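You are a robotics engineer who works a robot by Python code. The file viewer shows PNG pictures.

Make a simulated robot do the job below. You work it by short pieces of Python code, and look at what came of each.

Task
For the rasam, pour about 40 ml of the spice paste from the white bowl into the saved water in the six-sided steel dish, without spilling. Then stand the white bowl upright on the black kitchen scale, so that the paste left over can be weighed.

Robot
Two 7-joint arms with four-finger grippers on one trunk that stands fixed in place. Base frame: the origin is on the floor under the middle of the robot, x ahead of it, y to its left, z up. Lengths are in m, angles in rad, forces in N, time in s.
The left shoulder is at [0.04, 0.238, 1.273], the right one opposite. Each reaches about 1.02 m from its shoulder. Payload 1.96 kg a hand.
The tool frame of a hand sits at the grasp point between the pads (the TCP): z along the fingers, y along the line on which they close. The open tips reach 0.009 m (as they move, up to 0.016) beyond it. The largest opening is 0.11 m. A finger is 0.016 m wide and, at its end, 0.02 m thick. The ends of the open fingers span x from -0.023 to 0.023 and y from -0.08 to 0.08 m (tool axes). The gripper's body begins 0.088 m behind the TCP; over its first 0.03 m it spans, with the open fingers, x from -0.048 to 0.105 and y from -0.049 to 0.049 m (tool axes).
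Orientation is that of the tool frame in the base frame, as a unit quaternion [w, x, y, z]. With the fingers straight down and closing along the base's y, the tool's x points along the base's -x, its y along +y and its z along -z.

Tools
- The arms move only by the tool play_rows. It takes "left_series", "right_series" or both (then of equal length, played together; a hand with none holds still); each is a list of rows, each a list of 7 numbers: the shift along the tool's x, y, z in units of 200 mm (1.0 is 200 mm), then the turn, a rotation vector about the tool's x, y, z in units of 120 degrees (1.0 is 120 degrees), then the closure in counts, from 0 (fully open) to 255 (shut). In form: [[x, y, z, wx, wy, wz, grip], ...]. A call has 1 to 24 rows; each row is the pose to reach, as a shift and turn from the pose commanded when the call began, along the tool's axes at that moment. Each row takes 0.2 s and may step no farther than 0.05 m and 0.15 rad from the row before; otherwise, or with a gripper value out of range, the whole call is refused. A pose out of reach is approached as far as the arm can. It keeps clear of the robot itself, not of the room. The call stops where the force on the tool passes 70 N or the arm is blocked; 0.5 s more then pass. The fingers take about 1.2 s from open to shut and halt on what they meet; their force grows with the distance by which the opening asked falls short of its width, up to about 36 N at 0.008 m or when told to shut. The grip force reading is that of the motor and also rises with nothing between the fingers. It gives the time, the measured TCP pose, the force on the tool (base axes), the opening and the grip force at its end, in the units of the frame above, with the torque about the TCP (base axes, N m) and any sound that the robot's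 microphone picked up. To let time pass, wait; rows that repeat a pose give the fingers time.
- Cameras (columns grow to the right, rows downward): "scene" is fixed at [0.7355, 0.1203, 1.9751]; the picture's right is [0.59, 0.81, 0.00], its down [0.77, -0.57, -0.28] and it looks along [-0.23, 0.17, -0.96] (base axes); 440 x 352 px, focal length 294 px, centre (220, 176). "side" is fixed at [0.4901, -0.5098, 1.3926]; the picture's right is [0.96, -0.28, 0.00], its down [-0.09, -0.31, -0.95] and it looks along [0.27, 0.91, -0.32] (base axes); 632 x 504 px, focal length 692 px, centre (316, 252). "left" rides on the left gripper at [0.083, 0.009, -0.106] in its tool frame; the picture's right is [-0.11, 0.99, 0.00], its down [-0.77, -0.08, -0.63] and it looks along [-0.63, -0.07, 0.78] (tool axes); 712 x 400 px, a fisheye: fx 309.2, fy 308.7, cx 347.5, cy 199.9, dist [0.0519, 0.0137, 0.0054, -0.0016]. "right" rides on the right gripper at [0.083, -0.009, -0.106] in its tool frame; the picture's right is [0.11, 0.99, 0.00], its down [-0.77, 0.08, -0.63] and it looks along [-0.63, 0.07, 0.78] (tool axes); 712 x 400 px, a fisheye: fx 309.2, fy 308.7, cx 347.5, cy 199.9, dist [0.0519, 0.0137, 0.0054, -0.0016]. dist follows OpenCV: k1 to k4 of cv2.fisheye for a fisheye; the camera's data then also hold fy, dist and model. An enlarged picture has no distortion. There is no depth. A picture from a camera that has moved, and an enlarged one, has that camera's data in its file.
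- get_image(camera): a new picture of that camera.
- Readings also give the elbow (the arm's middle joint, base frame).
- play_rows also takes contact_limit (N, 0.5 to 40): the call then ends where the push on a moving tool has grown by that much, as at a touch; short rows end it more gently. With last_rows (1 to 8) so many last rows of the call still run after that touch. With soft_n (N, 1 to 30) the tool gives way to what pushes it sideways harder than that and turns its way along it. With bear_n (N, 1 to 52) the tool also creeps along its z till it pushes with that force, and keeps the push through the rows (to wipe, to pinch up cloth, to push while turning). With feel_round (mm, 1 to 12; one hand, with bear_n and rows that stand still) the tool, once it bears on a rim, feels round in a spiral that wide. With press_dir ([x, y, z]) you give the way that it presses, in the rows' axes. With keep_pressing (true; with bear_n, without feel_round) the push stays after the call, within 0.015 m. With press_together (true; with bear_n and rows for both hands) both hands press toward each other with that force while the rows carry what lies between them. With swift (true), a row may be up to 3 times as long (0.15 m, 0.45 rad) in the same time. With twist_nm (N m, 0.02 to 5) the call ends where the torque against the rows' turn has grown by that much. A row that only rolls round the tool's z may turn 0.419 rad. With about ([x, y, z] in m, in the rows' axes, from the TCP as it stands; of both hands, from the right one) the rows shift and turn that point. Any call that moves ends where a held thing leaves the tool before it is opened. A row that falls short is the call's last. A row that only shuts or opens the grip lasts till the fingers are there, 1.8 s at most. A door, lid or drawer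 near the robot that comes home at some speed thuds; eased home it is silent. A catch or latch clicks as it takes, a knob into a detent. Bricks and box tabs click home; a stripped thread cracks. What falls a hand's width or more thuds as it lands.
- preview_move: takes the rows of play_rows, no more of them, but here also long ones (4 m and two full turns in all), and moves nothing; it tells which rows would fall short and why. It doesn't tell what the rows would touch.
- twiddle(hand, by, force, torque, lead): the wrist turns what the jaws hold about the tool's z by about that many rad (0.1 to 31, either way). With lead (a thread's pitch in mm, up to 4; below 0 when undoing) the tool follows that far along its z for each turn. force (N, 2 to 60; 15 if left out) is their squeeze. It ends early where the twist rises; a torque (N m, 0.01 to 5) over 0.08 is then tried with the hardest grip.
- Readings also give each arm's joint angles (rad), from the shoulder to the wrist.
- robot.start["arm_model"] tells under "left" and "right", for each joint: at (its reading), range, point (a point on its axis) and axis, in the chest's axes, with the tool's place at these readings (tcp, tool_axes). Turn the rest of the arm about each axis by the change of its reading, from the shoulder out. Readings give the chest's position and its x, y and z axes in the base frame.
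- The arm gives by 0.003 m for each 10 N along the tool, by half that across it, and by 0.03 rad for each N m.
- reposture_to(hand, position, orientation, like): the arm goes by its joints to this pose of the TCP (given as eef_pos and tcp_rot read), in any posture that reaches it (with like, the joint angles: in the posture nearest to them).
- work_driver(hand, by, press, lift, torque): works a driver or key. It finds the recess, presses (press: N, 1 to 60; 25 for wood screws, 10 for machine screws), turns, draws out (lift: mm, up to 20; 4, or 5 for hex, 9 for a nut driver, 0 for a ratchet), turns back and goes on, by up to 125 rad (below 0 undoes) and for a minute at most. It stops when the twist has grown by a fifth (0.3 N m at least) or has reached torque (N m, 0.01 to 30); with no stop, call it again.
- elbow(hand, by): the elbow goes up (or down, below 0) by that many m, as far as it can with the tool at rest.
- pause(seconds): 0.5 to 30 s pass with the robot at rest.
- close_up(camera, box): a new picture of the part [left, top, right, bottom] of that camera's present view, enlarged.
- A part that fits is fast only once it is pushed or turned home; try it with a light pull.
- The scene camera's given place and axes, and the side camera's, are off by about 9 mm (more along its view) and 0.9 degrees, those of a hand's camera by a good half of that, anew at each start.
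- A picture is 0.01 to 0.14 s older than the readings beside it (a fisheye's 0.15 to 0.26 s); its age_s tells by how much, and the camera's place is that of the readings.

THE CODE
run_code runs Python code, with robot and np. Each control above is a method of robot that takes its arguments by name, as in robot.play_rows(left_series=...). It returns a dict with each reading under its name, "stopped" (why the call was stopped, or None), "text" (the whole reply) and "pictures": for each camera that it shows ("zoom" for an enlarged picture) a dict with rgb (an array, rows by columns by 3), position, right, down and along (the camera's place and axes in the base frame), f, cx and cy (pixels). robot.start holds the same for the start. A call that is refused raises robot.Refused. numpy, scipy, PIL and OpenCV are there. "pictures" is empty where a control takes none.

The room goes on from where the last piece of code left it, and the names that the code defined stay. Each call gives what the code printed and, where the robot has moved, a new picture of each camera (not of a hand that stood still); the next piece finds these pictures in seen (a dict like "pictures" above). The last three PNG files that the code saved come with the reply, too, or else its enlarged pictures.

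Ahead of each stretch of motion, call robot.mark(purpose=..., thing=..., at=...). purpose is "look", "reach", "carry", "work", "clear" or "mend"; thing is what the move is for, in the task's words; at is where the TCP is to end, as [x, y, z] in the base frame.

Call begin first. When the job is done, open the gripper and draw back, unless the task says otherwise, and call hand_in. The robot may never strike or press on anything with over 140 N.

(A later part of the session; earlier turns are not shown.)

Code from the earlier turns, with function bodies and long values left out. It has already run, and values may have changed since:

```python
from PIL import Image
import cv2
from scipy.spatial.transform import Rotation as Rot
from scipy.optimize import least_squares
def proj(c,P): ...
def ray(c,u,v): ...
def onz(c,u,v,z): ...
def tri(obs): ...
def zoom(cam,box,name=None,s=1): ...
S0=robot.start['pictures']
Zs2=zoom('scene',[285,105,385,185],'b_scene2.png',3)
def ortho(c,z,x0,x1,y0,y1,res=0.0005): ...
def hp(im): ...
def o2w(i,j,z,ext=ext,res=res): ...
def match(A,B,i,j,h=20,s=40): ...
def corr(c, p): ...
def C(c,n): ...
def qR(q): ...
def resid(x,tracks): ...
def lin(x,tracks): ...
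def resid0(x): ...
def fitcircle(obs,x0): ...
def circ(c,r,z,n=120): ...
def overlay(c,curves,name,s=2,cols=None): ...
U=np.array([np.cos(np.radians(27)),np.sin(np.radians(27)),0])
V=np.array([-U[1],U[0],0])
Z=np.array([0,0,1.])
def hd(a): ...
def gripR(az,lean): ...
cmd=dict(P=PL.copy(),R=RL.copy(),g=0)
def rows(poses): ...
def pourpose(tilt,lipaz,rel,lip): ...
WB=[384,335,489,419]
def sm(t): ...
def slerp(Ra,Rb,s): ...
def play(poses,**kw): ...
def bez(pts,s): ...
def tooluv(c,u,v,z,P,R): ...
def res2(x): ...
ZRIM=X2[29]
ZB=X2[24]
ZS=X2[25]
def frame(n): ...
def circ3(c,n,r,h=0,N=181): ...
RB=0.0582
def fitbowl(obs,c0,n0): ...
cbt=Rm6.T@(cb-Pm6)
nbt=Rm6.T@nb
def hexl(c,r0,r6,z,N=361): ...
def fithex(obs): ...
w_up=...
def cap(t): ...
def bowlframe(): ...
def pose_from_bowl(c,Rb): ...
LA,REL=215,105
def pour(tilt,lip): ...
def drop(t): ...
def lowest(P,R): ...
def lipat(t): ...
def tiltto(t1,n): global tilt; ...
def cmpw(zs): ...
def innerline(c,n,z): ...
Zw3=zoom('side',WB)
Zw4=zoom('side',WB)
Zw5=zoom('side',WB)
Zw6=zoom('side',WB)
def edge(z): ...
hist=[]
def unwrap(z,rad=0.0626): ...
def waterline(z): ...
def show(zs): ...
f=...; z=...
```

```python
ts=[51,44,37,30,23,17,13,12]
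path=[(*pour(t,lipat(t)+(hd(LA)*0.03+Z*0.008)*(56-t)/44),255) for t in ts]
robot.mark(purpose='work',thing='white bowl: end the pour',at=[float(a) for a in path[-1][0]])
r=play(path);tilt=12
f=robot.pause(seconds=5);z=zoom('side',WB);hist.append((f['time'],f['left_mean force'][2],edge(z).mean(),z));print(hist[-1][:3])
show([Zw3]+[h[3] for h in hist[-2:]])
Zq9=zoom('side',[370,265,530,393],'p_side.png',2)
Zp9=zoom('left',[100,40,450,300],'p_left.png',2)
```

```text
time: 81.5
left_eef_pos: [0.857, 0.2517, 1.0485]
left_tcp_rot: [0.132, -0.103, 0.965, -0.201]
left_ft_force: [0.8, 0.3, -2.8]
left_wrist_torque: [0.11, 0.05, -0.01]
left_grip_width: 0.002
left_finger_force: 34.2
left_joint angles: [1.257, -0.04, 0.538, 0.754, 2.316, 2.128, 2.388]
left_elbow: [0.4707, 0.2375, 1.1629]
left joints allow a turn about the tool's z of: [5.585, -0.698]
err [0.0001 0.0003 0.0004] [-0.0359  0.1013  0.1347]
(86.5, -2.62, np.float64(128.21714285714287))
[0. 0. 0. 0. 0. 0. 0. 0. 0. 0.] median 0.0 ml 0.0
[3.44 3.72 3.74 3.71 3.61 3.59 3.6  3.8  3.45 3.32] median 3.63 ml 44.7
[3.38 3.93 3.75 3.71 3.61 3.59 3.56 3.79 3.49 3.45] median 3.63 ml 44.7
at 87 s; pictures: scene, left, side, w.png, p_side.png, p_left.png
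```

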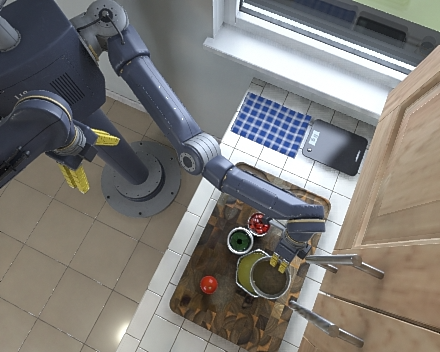

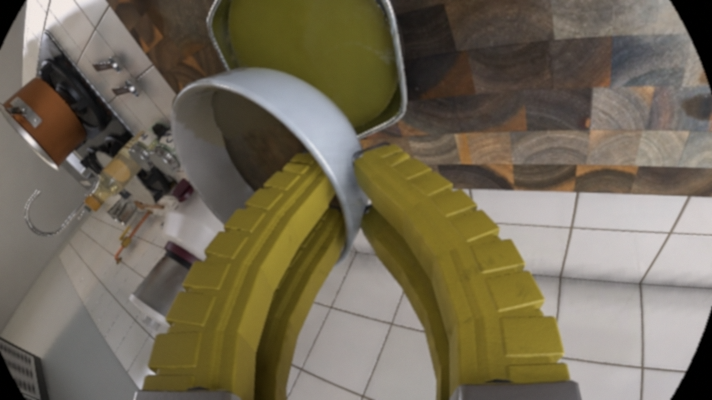

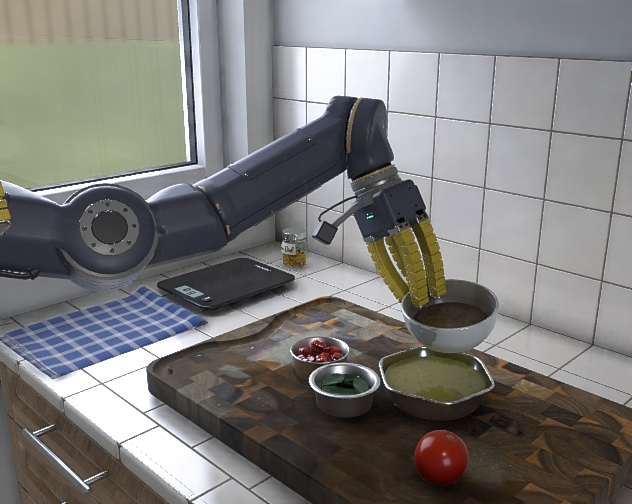

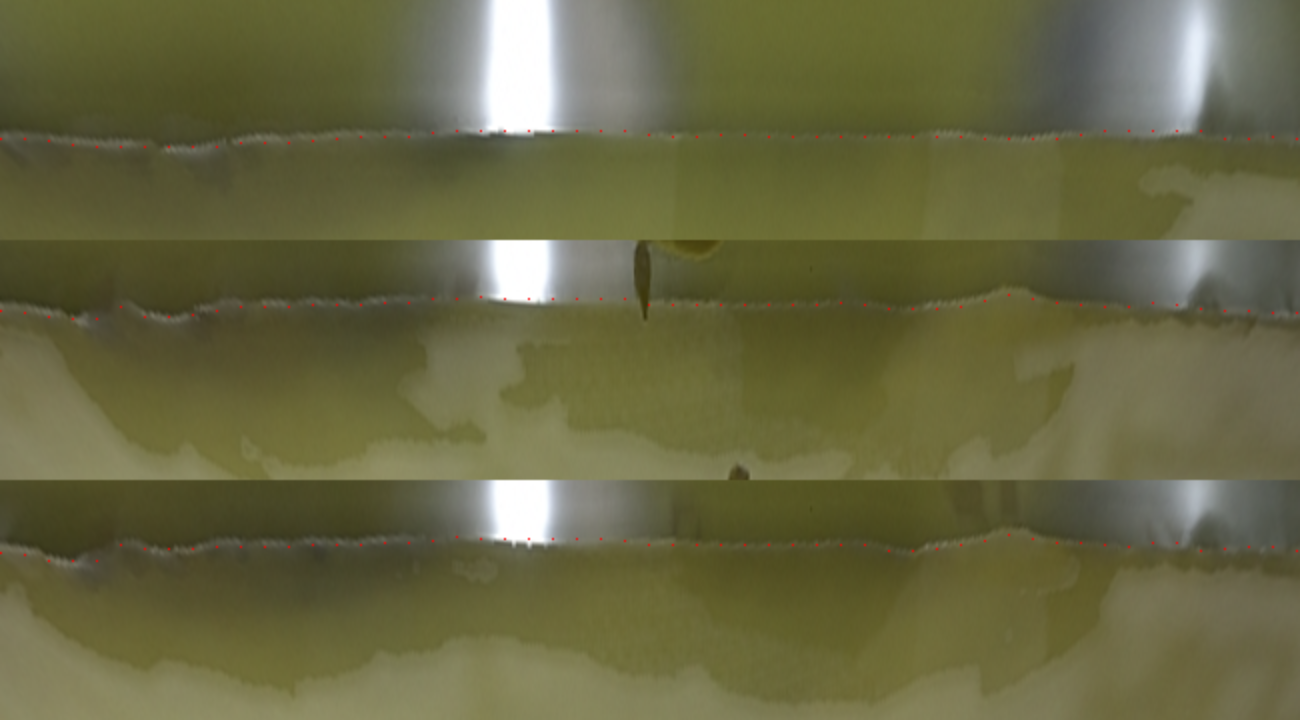

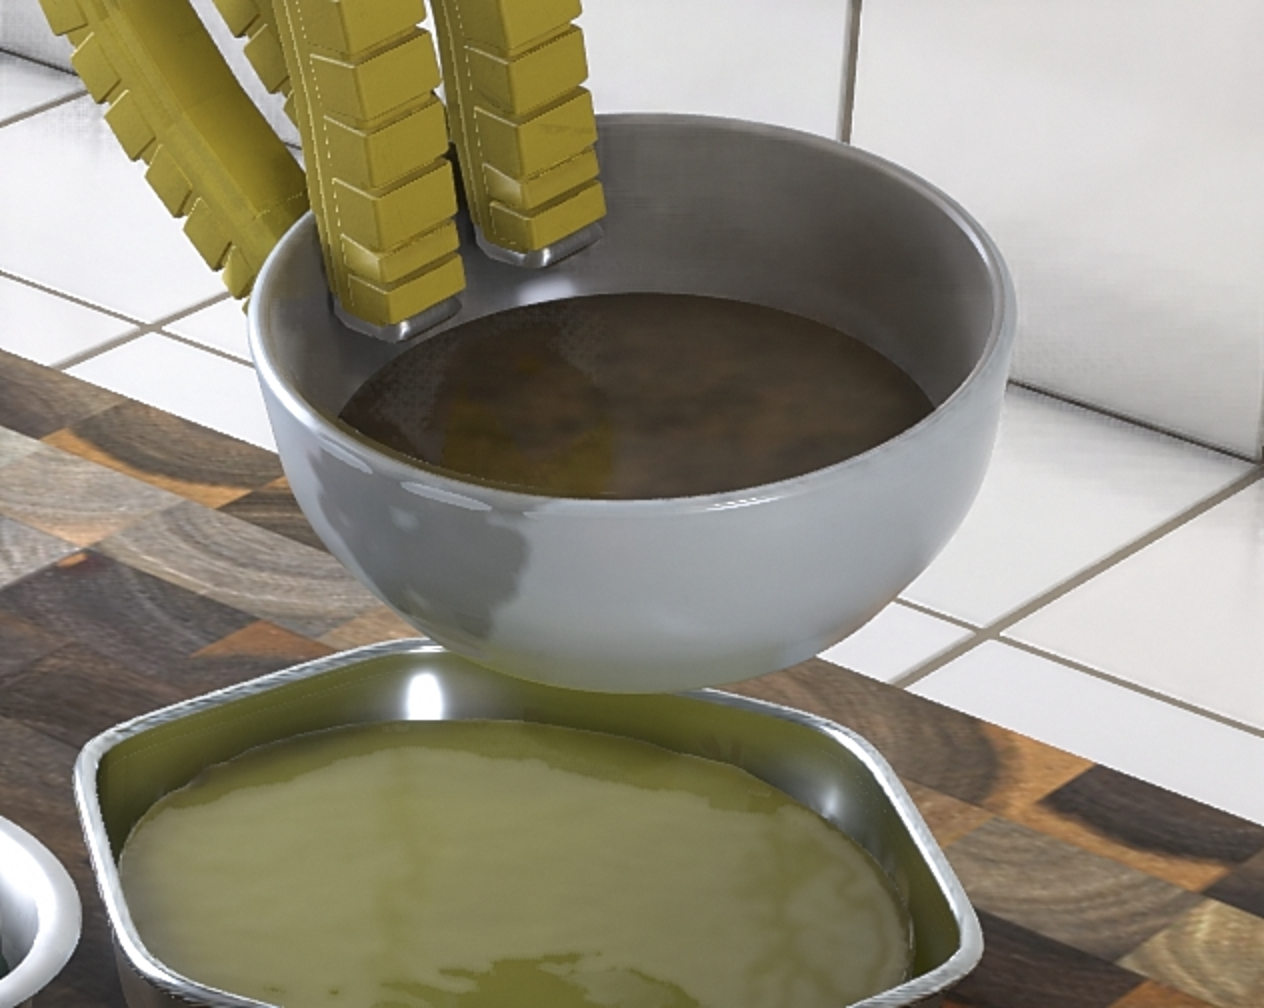

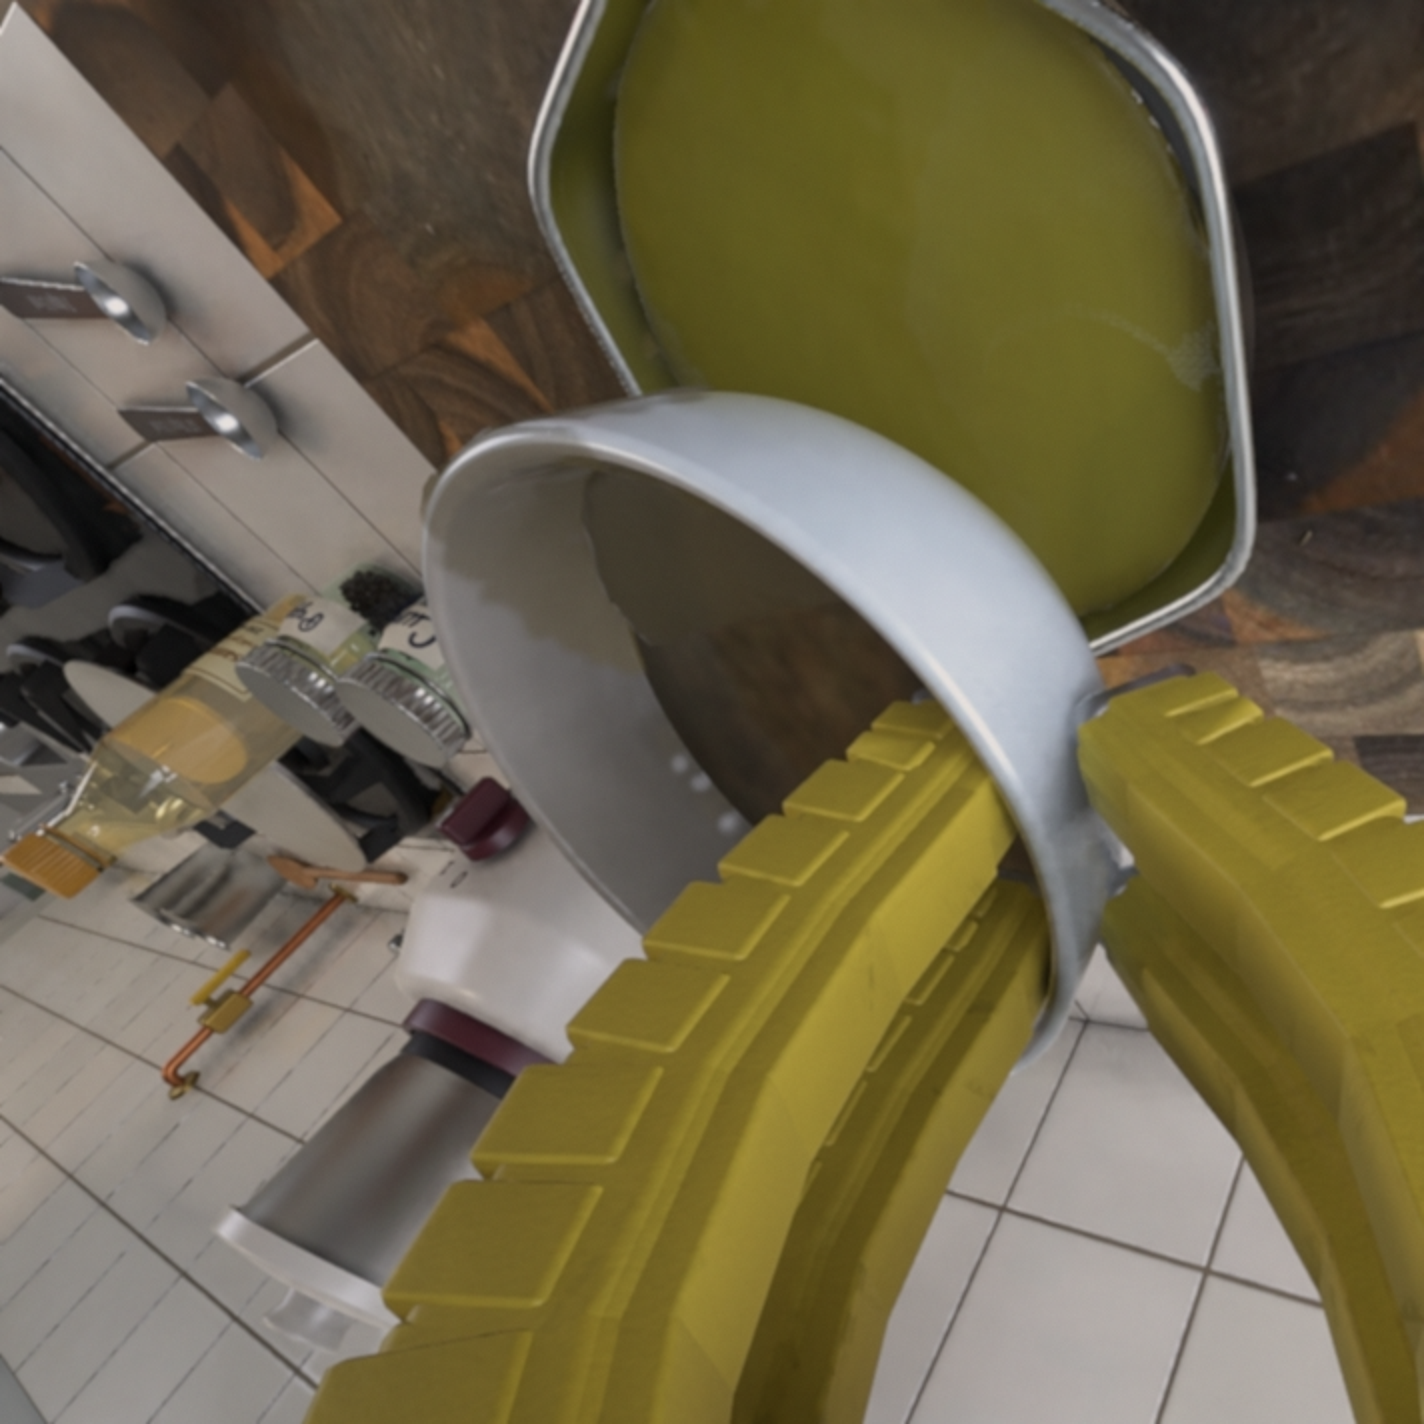

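```python
Pm9=np.array(f['left_eef_pos']);Rm9=qR(f['left_tcp_rot']);q9=np.array(f['left_joint angles'])
cb,nb=fitbowl([(C(Zq9,'side'),2,[(247,318),(305,197),(650,112),(845,143),(960,205),(1018,310)],1),(C(Zq9,'side'),2,[(340,417),(450,473),(620,499),(800,475),(932,411)],-1),
 (C(Zp9,'left'),2,[(422,545),(455,457),(440,650),(530,806),(643,930),(1030,1062)],1),(C(Zp9,'left'),2,[(645,472),(800,562),(940,704)],-1)],Pm9+Rm9@cbt,Rm9@nbt)
print(cbt,nbt);cbt=Rm9.T@(cb-Pm9);nbt=Rm9.T@nb;print(cbt,nbt)
cs2=C(Zs2,'scene')
for n,p in dict(front=(305,405),back=(1025,700),win=(760,310),near=(560,800),T=(322,590)).items():
    P=onz(cs2,p[0]/3,p[1]/3,ZS);print(n,P,round(P@U,4),round(P@V,4))
cs,cd=C(S0['scene'],'scene'),C(S0['side'],'side')
for zz in (1.0,1.02,1.04,1.06,1.08):
    print(zz,'sill edge v: scene',round(onz(cs2,1100/3,75/3,zz)@V,4),'side',round(onz(cd,130,222,zz)@V,4),round(onz(cd,265,193,zz)@V,4))
Zh=zoom('side',[295,150,465,286],'h_side.png',2)
Zh2=zoom('scene',[255,195,345,267],'h_scene.png',3)
Zh3=zoom('side',[120,160,320,320],'sill.png',2)
```

```text
centre [0.8735 0.2003 1.0591] normal [-0.1515 -0.0984  0.9835] tilt 10.407924178370736 az 213.01274150658602 rms 0.0010794737004213716
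[-0.0048 -0.0544  0.0157] [-0.02   -0.4887 -0.8722]
[-0.0048 -0.0531  0.014 ] [-0.044  -0.4749 -0.8789]
front [0.579  0.6614 0.9223] 0.8162 0.3265
back [0.7722 0.7674 0.9223] 1.0364 0.3332
win [0.6367 0.79   0.9223] 0.9259 0.4149
near [0.7146 0.6393 0.9223] 0.9269 0.2452
T [0.6257 0.627  0.9223] 0.8422 0.2746
1.0 sill edge v: scene 0.477 side 0.565 0.5651
1.02 sill edge v: scene 0.4625 side 0.5026 0.5027
1.04 sill edge v: scene 0.4479 side 0.4403 0.4403
1.06 sill edge v: scene 0.4334 side 0.3779 0.378
1.08 sill edge v: scene 0.4188 side 0.3155 0.3156
at 87 s; pictures: h_side.png, h_scene.png, sill.png
```

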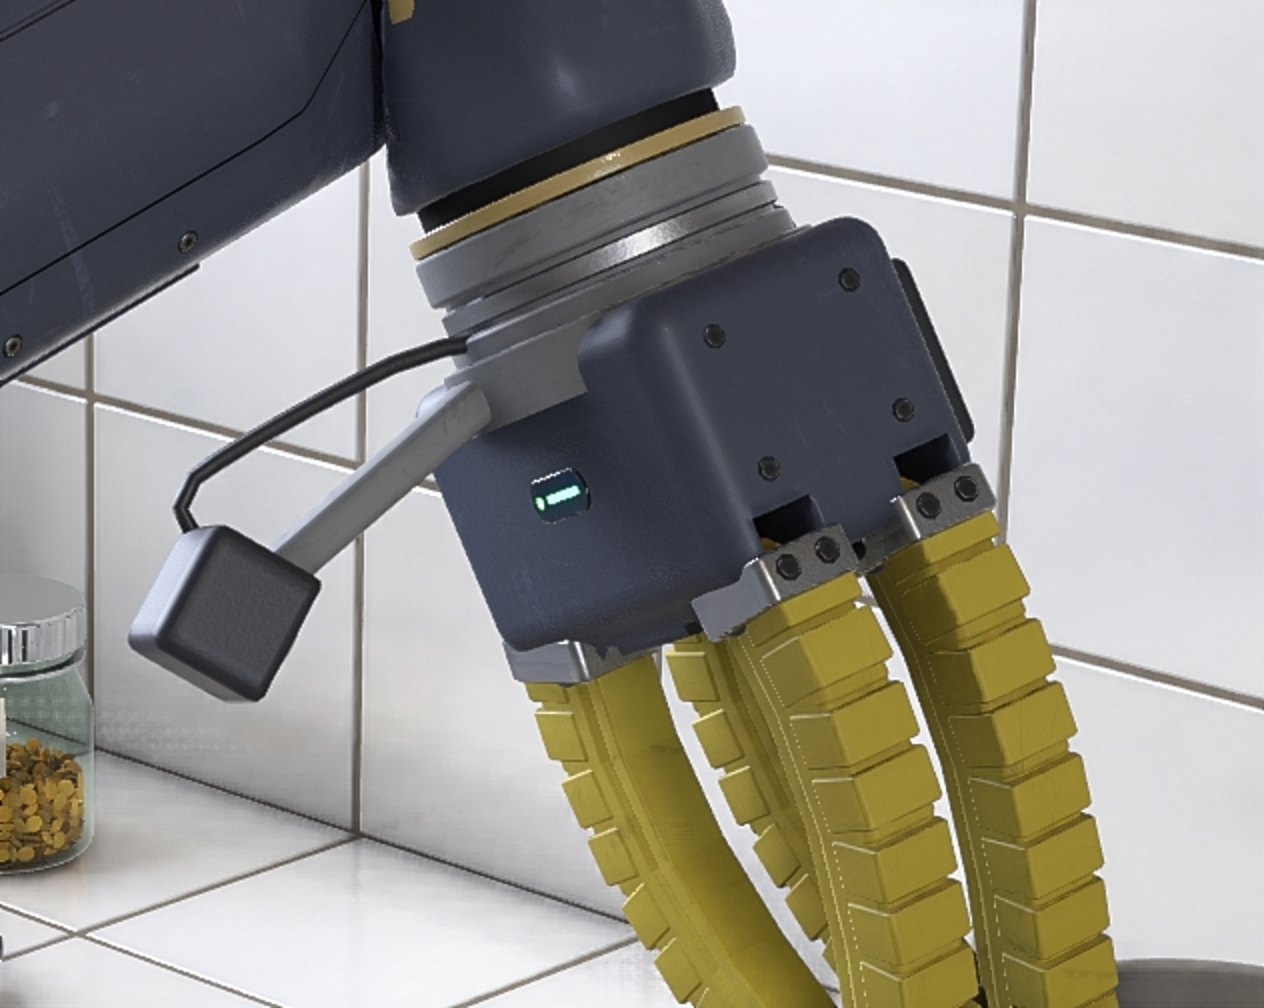

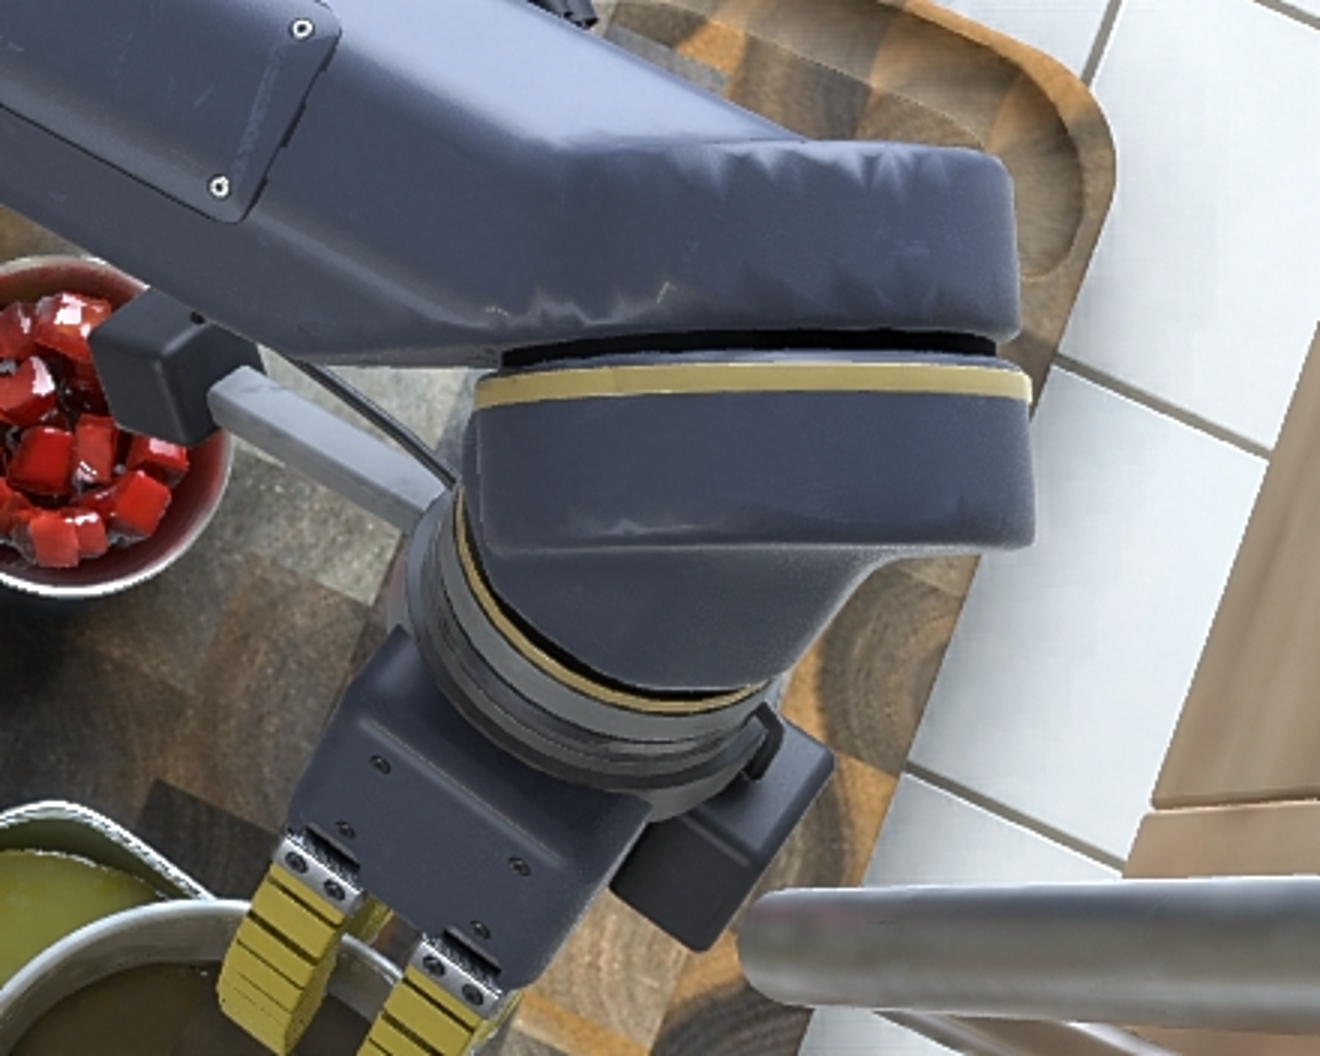

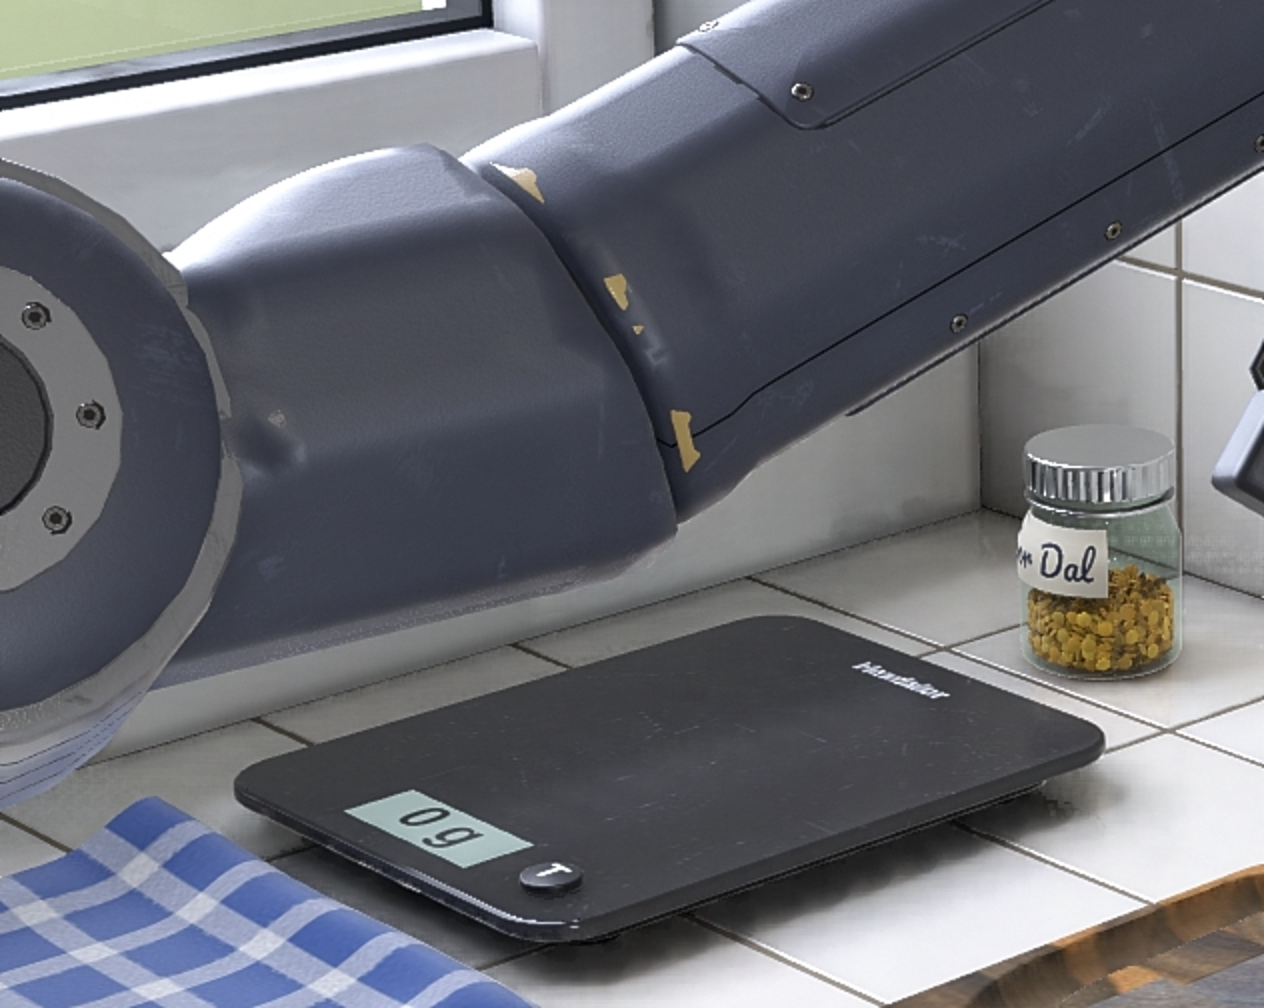

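```python
nbt=nbt+np.array([-0.02,-0.4887,-0.8722])*0.6;nbt/=np.linalg.norm(nbt)
AM=robot.start['arm_model']['left'];rng=np.array(AM['range']);CH=np.array([0,0,1.2735])
def fk(q):
    R=np.eye(3);t=np.zeros(3);pts=[]
    for i in range(7):
        p=np.array(AM['point'][i]);a=np.array(AM['axis'][i]);pts.append(R@p+t+CH)
        Ri=Rot.from_rotvec(a/np.linalg.norm(a)*(q[i]-AM['at'][i])).as_matrix();t=t+R@(p-Ri@p);R=R@Ri
    return R@np.array(AM['tcp'])+t+CH,R@np.array(AM['tool_axes']).T,pts
print(fk(q9)[0],Pm9,fk(q9)[2][3])
def ik(P,R,q0):
    def f(q):
        p,r_,_=fk(q);return np.r_[p-P,0.3*Rot.from_matrix(r_@R.T).as_rotvec(),0.002*(q-q0)]
    return least_squares(f,np.clip(q0,rng[:,0]+1e-3,rng[:,1]-1e-3),bounds=(rng[:,0],rng[:,1])).x
SC=U*0.932+V*0.329;HB=ZRIM-ZB
def place(az,h): return pose_from_bowl(SC+Z*(ZS+HB+h),Rot.from_rotvec(Z*np.radians(az)).as_matrix())
def carry(az,n=20):
    P0,R0=cmd['P'],cmd['R'];P1,R1=place(az,0.02);c0=P0+R0@cbt;c1=P1+R1@cbt;out=[]
    for i in range(1,n+1):
        s=sm(i/n);R=slerp(R0,R1,s)
        c=bez([c0,c0+(c1-c0)*[.3,.3,0]+Z*.015,c1+(c0-c1)*[.06,.06,0]+Z*.06,c1],s);out.append((c-R@cbt,R,255))
    return out
for az in (175,185,195):
    path=carry(az);q=q9
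    for P,R,_ in path+[(*place(az,0),255)]: q=ik(P,R,q)
    box=np.array([P+R@[x,y,z] for x,y in((-.068,.02),(-.068,-.02),(-.035,.049)) for z in(-.09,-.15)])
    print(az,q,'elbow',fk(q)[2][3],'box v',box@V,'z',box[:,2])
    print(robot.preview_move(left_series=rows(path+[(*place(az,0),255)]))['text'])
print(max(np.linalg.norm(a[0]-b[0]) for a,b in zip(path,path[1:])),[float(round(lowest(P,R),3)) for P,R,_ in path])
```

```text
[0.8573 0.2525 1.0498] [0.857  0.2518 1.0484] [0.47   0.2375 1.1638]
175 [0.9572 0.4005 0.982  1.1554 2.2051 2.2153 2.7128] elbow [0.375  0.4361 1.06  ] box v [0.4462 0.462  0.4247 0.4405 0.4354 0.4511] z [1.0352 1.0878 1.0544 1.107  1.0201 1.0727]
every row is in reach
185 [0.9473 0.3296 0.9978 1.2602 2.1627 2.1607 2.8836] elbow [0.3831 0.4078 1.0488] box v [0.4349 0.4462 0.4185 0.4298 0.4173 0.4286] z [1.0352 1.0878 1.0544 1.107  1.0201 1.0727]
every row is in reach
195 [1.0227 0.2227 1.1172 1.336  2.029  2.0285 3.002 ] elbow [0.4103 0.365  1.0644] box v [0.4204 0.4269 0.4096 0.4161 0.3965 0.4031] z [1.0352 1.0878 1.0544 1.107  1.0201 1.0727]
every row is in reach
0.04865448124133026 [1.001, 1.001, 1.003, 1.004, 1.005, 1.006, 1.006, 1.005, 1.002, 0.999, 0.994, 0.988, 0.982, 0.974, 0.967, 0.959, 0.952, 0.947, 0.944, 0.942]
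at 87 s; pictures: scene, side
```

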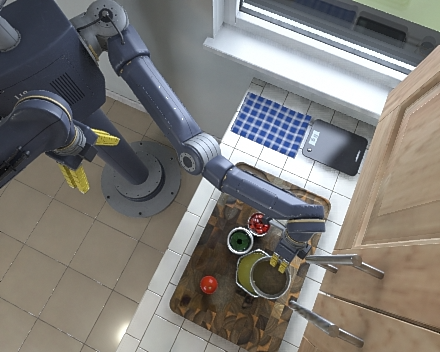

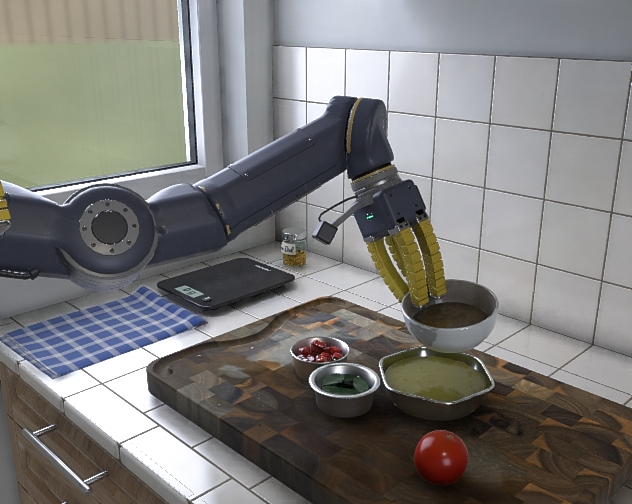

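```python
SC=U*0.932+V*0.326;PAZ=188
path=carry(PAZ,24)
robot.mark(purpose='carry',thing='white bowl onto the black kitchen scale',at=[float(a) for a in place(PAZ,0)[0]])
r=play(path)
Pm=np.array(r['left_eef_pos']);Rm=qR(r['left_tcp_rot']);c=Pm+Rm@cbt;n=Rm@nbt;print(c,n)
Zq10=zoom('side',[150,200,305,324]);overlay(C(Zq10,'side'),[circ3(c,n,RB),circ(SC,.026,ZS)],'p_side.png')
Zs10=zoom('scene',[280,95,390,183]);overlay(C(Zs10,'scene'),[circ3(c,n,RB),circ(SC,.026,ZS)],'p_scene.png',3)
Zp10=zoom('left',[100,40,450,300]);overlay(C(Zp10,'left'),[circ3(c,n,RB),circ(SC,.026,ZS)],'p_left.png');
```

```text
time: 91.6
left_eef_pos: [0.6297, 0.7073, 0.9836]
left_tcp_rot: [-0.189, 0.702, -0.668, 0.16]
left_ft_force: [-0.1, -0.1, -3.0]
left_wrist_torque: [-0.02, 0.14, 0.05]
left_grip_width: 0.002
left_finger_force: 33.9
left_joint angles: [1.035, 0.279, 1.077, 1.295, 2.018, 2.154, 2.852]
left_elbow: [0.4068, 0.3873, 1.0725]
left joints allow a turn about the tool's z of: [6.283, -0.175]
err [0.0003 0.0012 0.0001] [-0.4144  0.0599 -0.0474]
[0.6827 0.7148 0.9969] [0.001  0.0072 1.    ]
at 92 s; pictures: scene, left, side, p_side.png, p_scene.png, p_left.png
```

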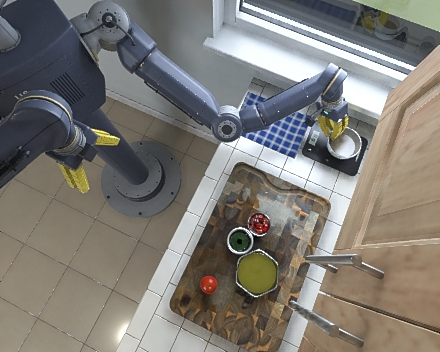

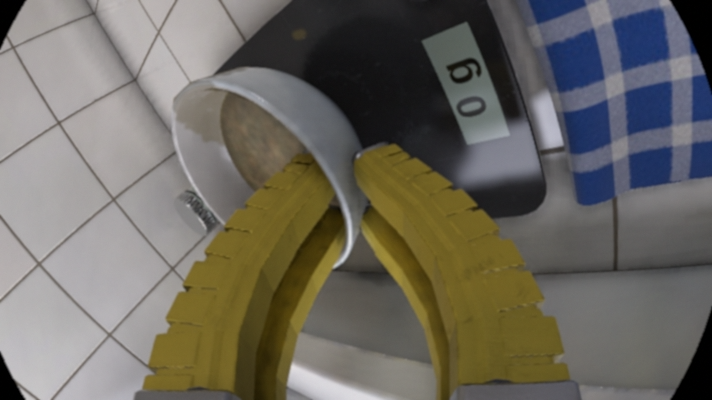

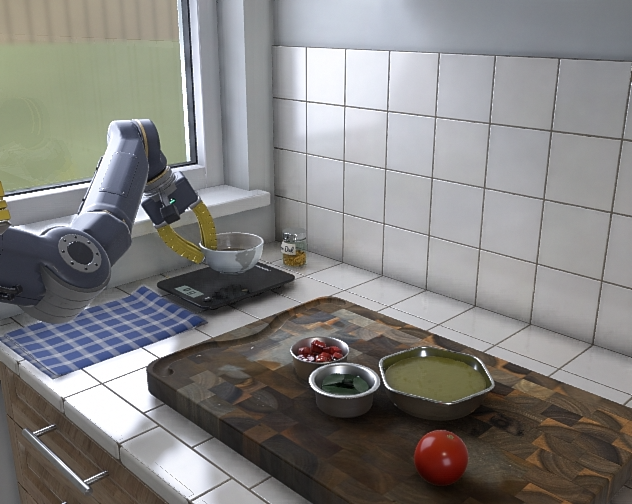

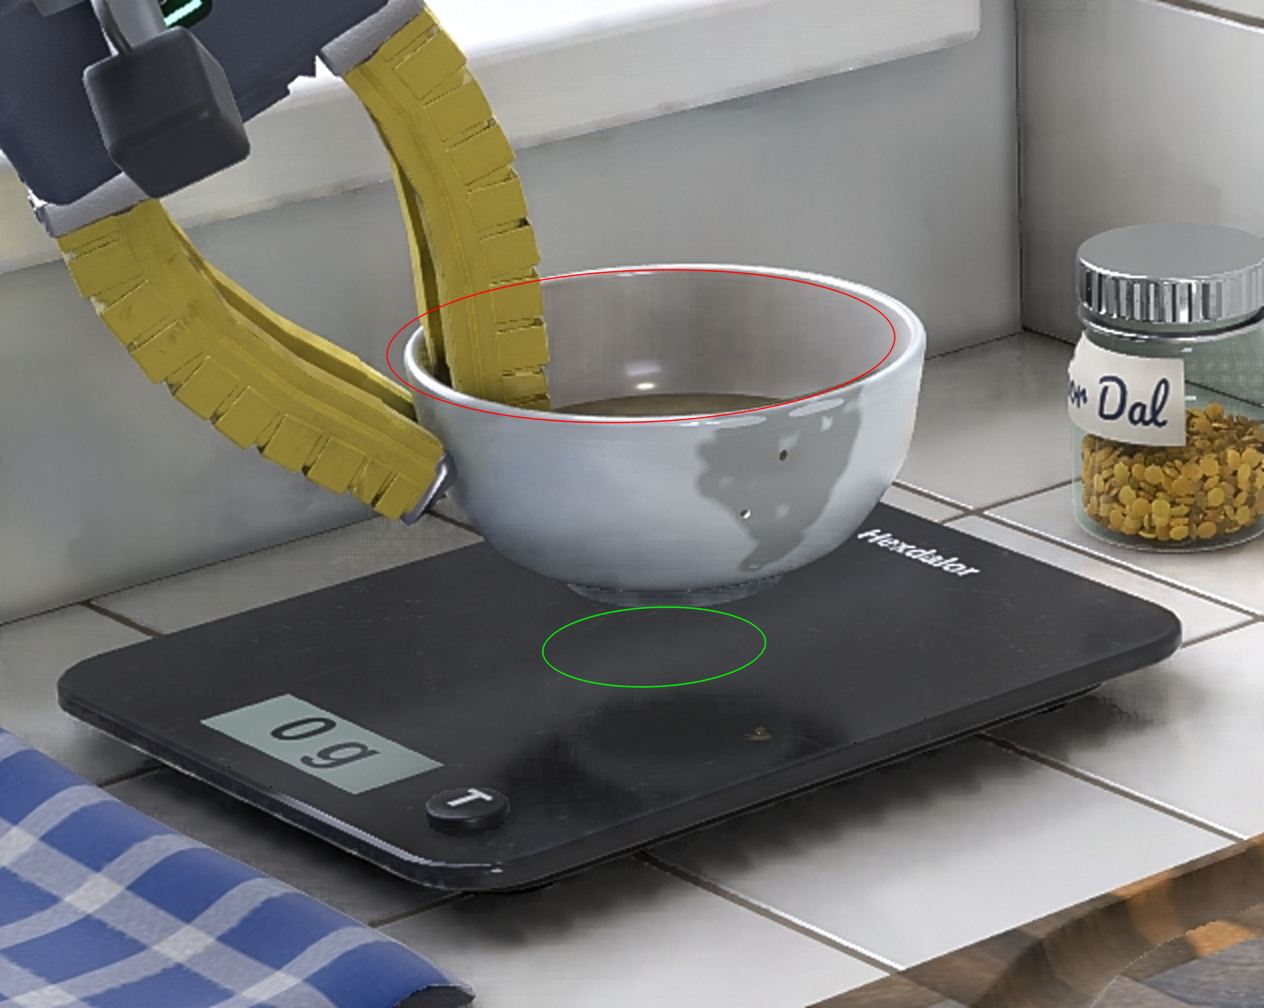

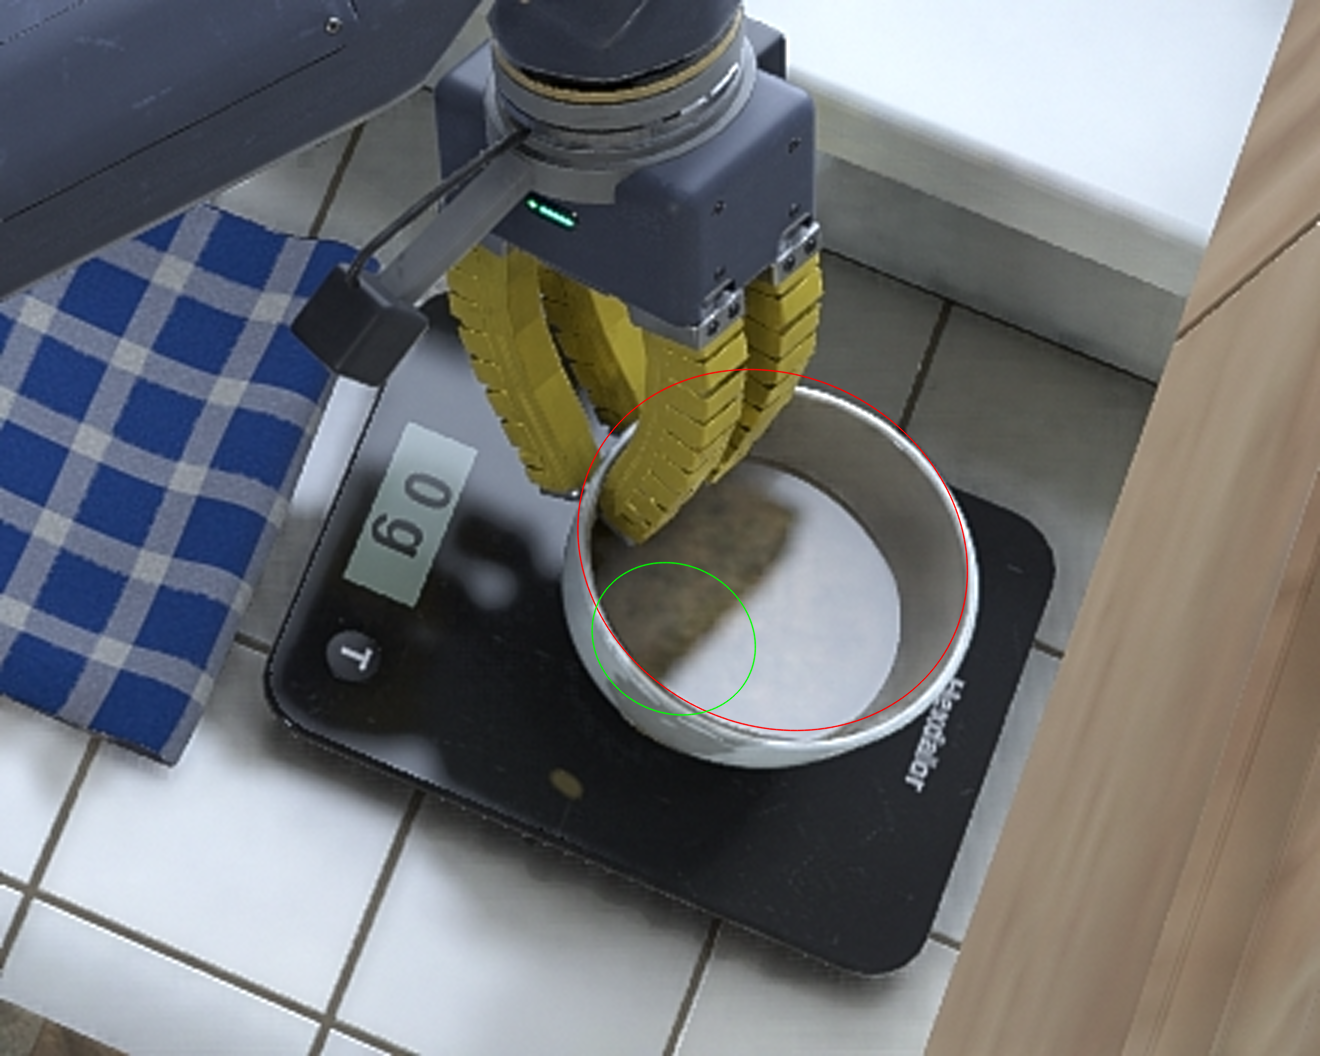

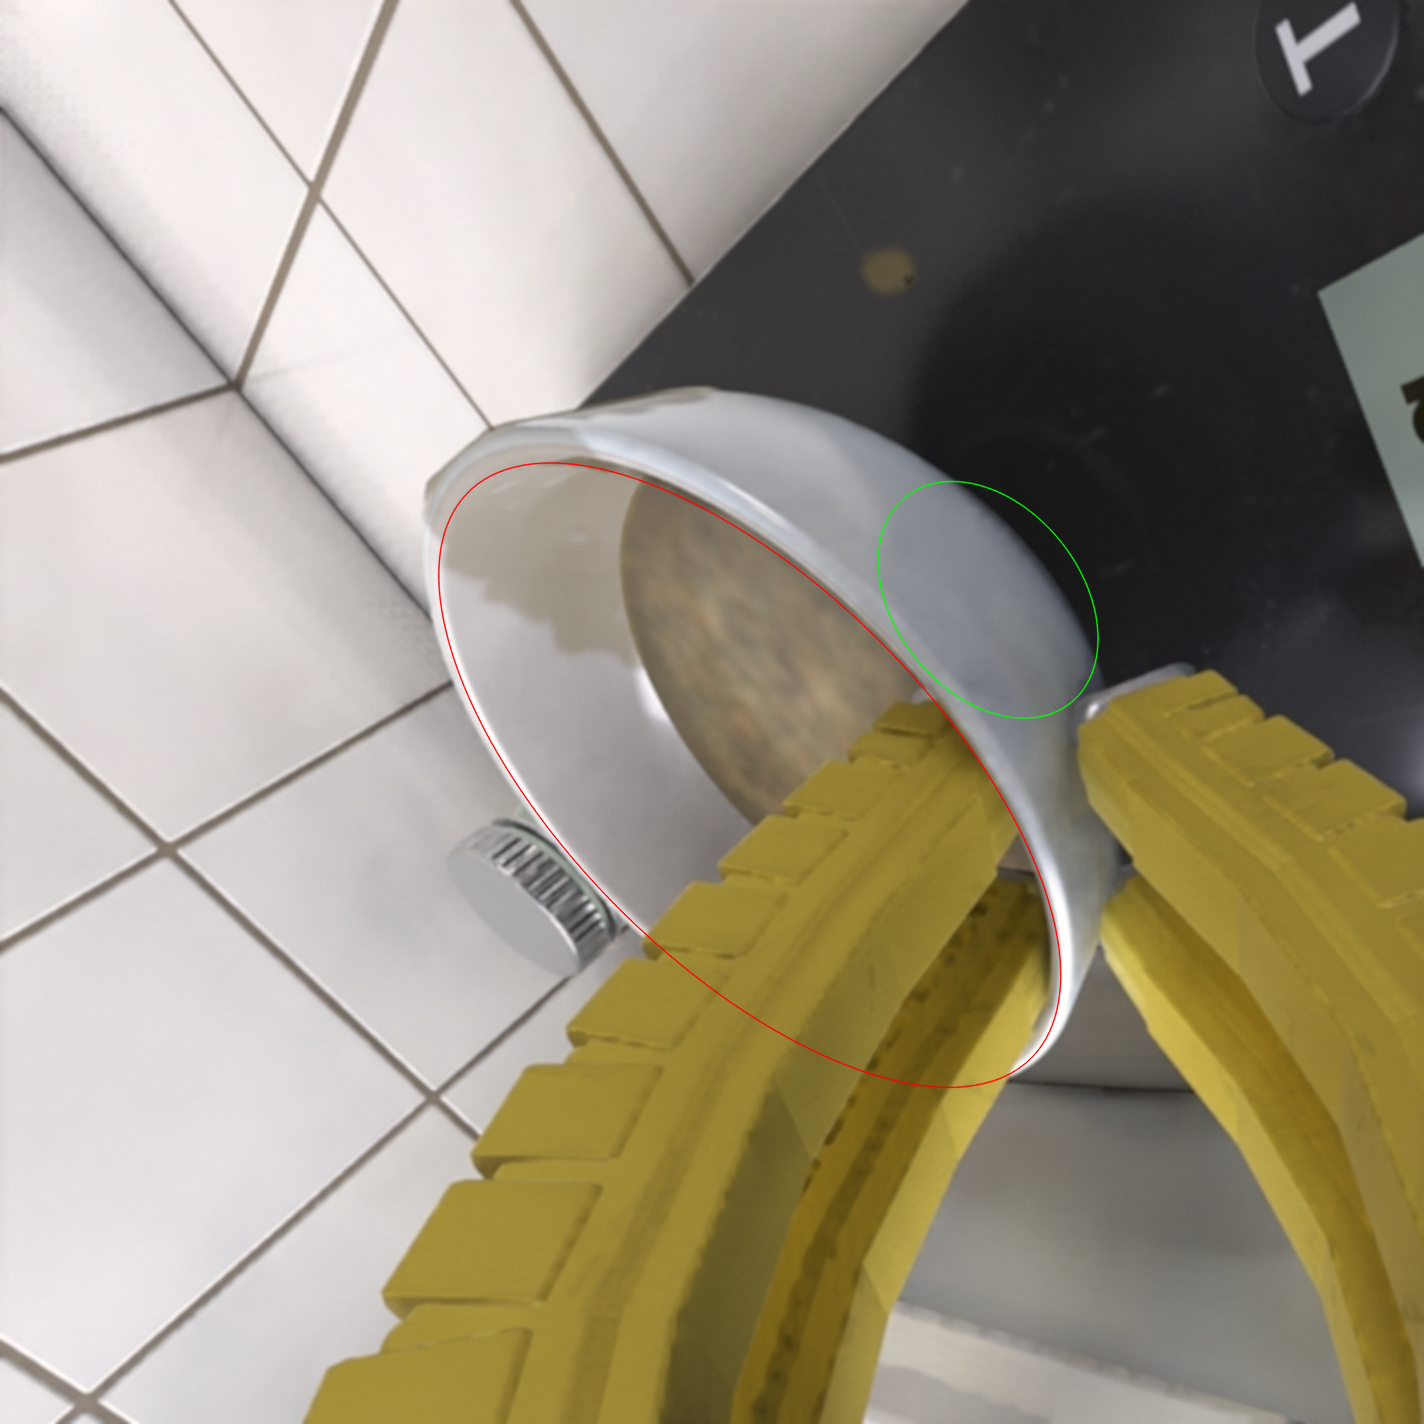

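```python
P0,R0=cmd['P'].copy(),cmd['R'].copy()
path=[(P0-Z*d,R0,255) for d in (.004,.008,.012,.015,.017,.0185,.020,.0215,.023,.0245)]
r=play(path,contact_limit=2.5);print(r['stopped'])
Zq11=zoom('side',[150,200,305,324],'p_side.png',2)
```

```text
time: 95.0
left_eef_pos: [0.6288, 0.7072, 0.9622]
left_tcp_rot: [-0.192, 0.702, -0.668, 0.158]
left_ft_force: [0.4, -0.3, -2.1]
left_wrist_torque: [-0.02, 0.12, -0.01]
left_grip_width: 0.002
left_finger_force: 33.2
left_joint angles: [1.018, 0.265, 1.108, 1.288, 2.053, 2.089, 2.873]
left_elbow: [0.4041, 0.3859, 1.0662]
left joints allow a turn about the tool's z of: [6.283, -0.175]
stopped in row 10 (left hand): the force on the tool changed by as much as was asked; the commanded pose now lies on the row's line, as far along as the tool got
err [-0.0006  0.0011  0.0032] [-0.0203 -0.009   0.0508]
stopped in row 10 (left hand): the force on the tool changed by as much as was asked; the commanded pose now lies on the row's line, as far along as the tool got
at 95 s; pictures: scene, left, side, p_side.png
```

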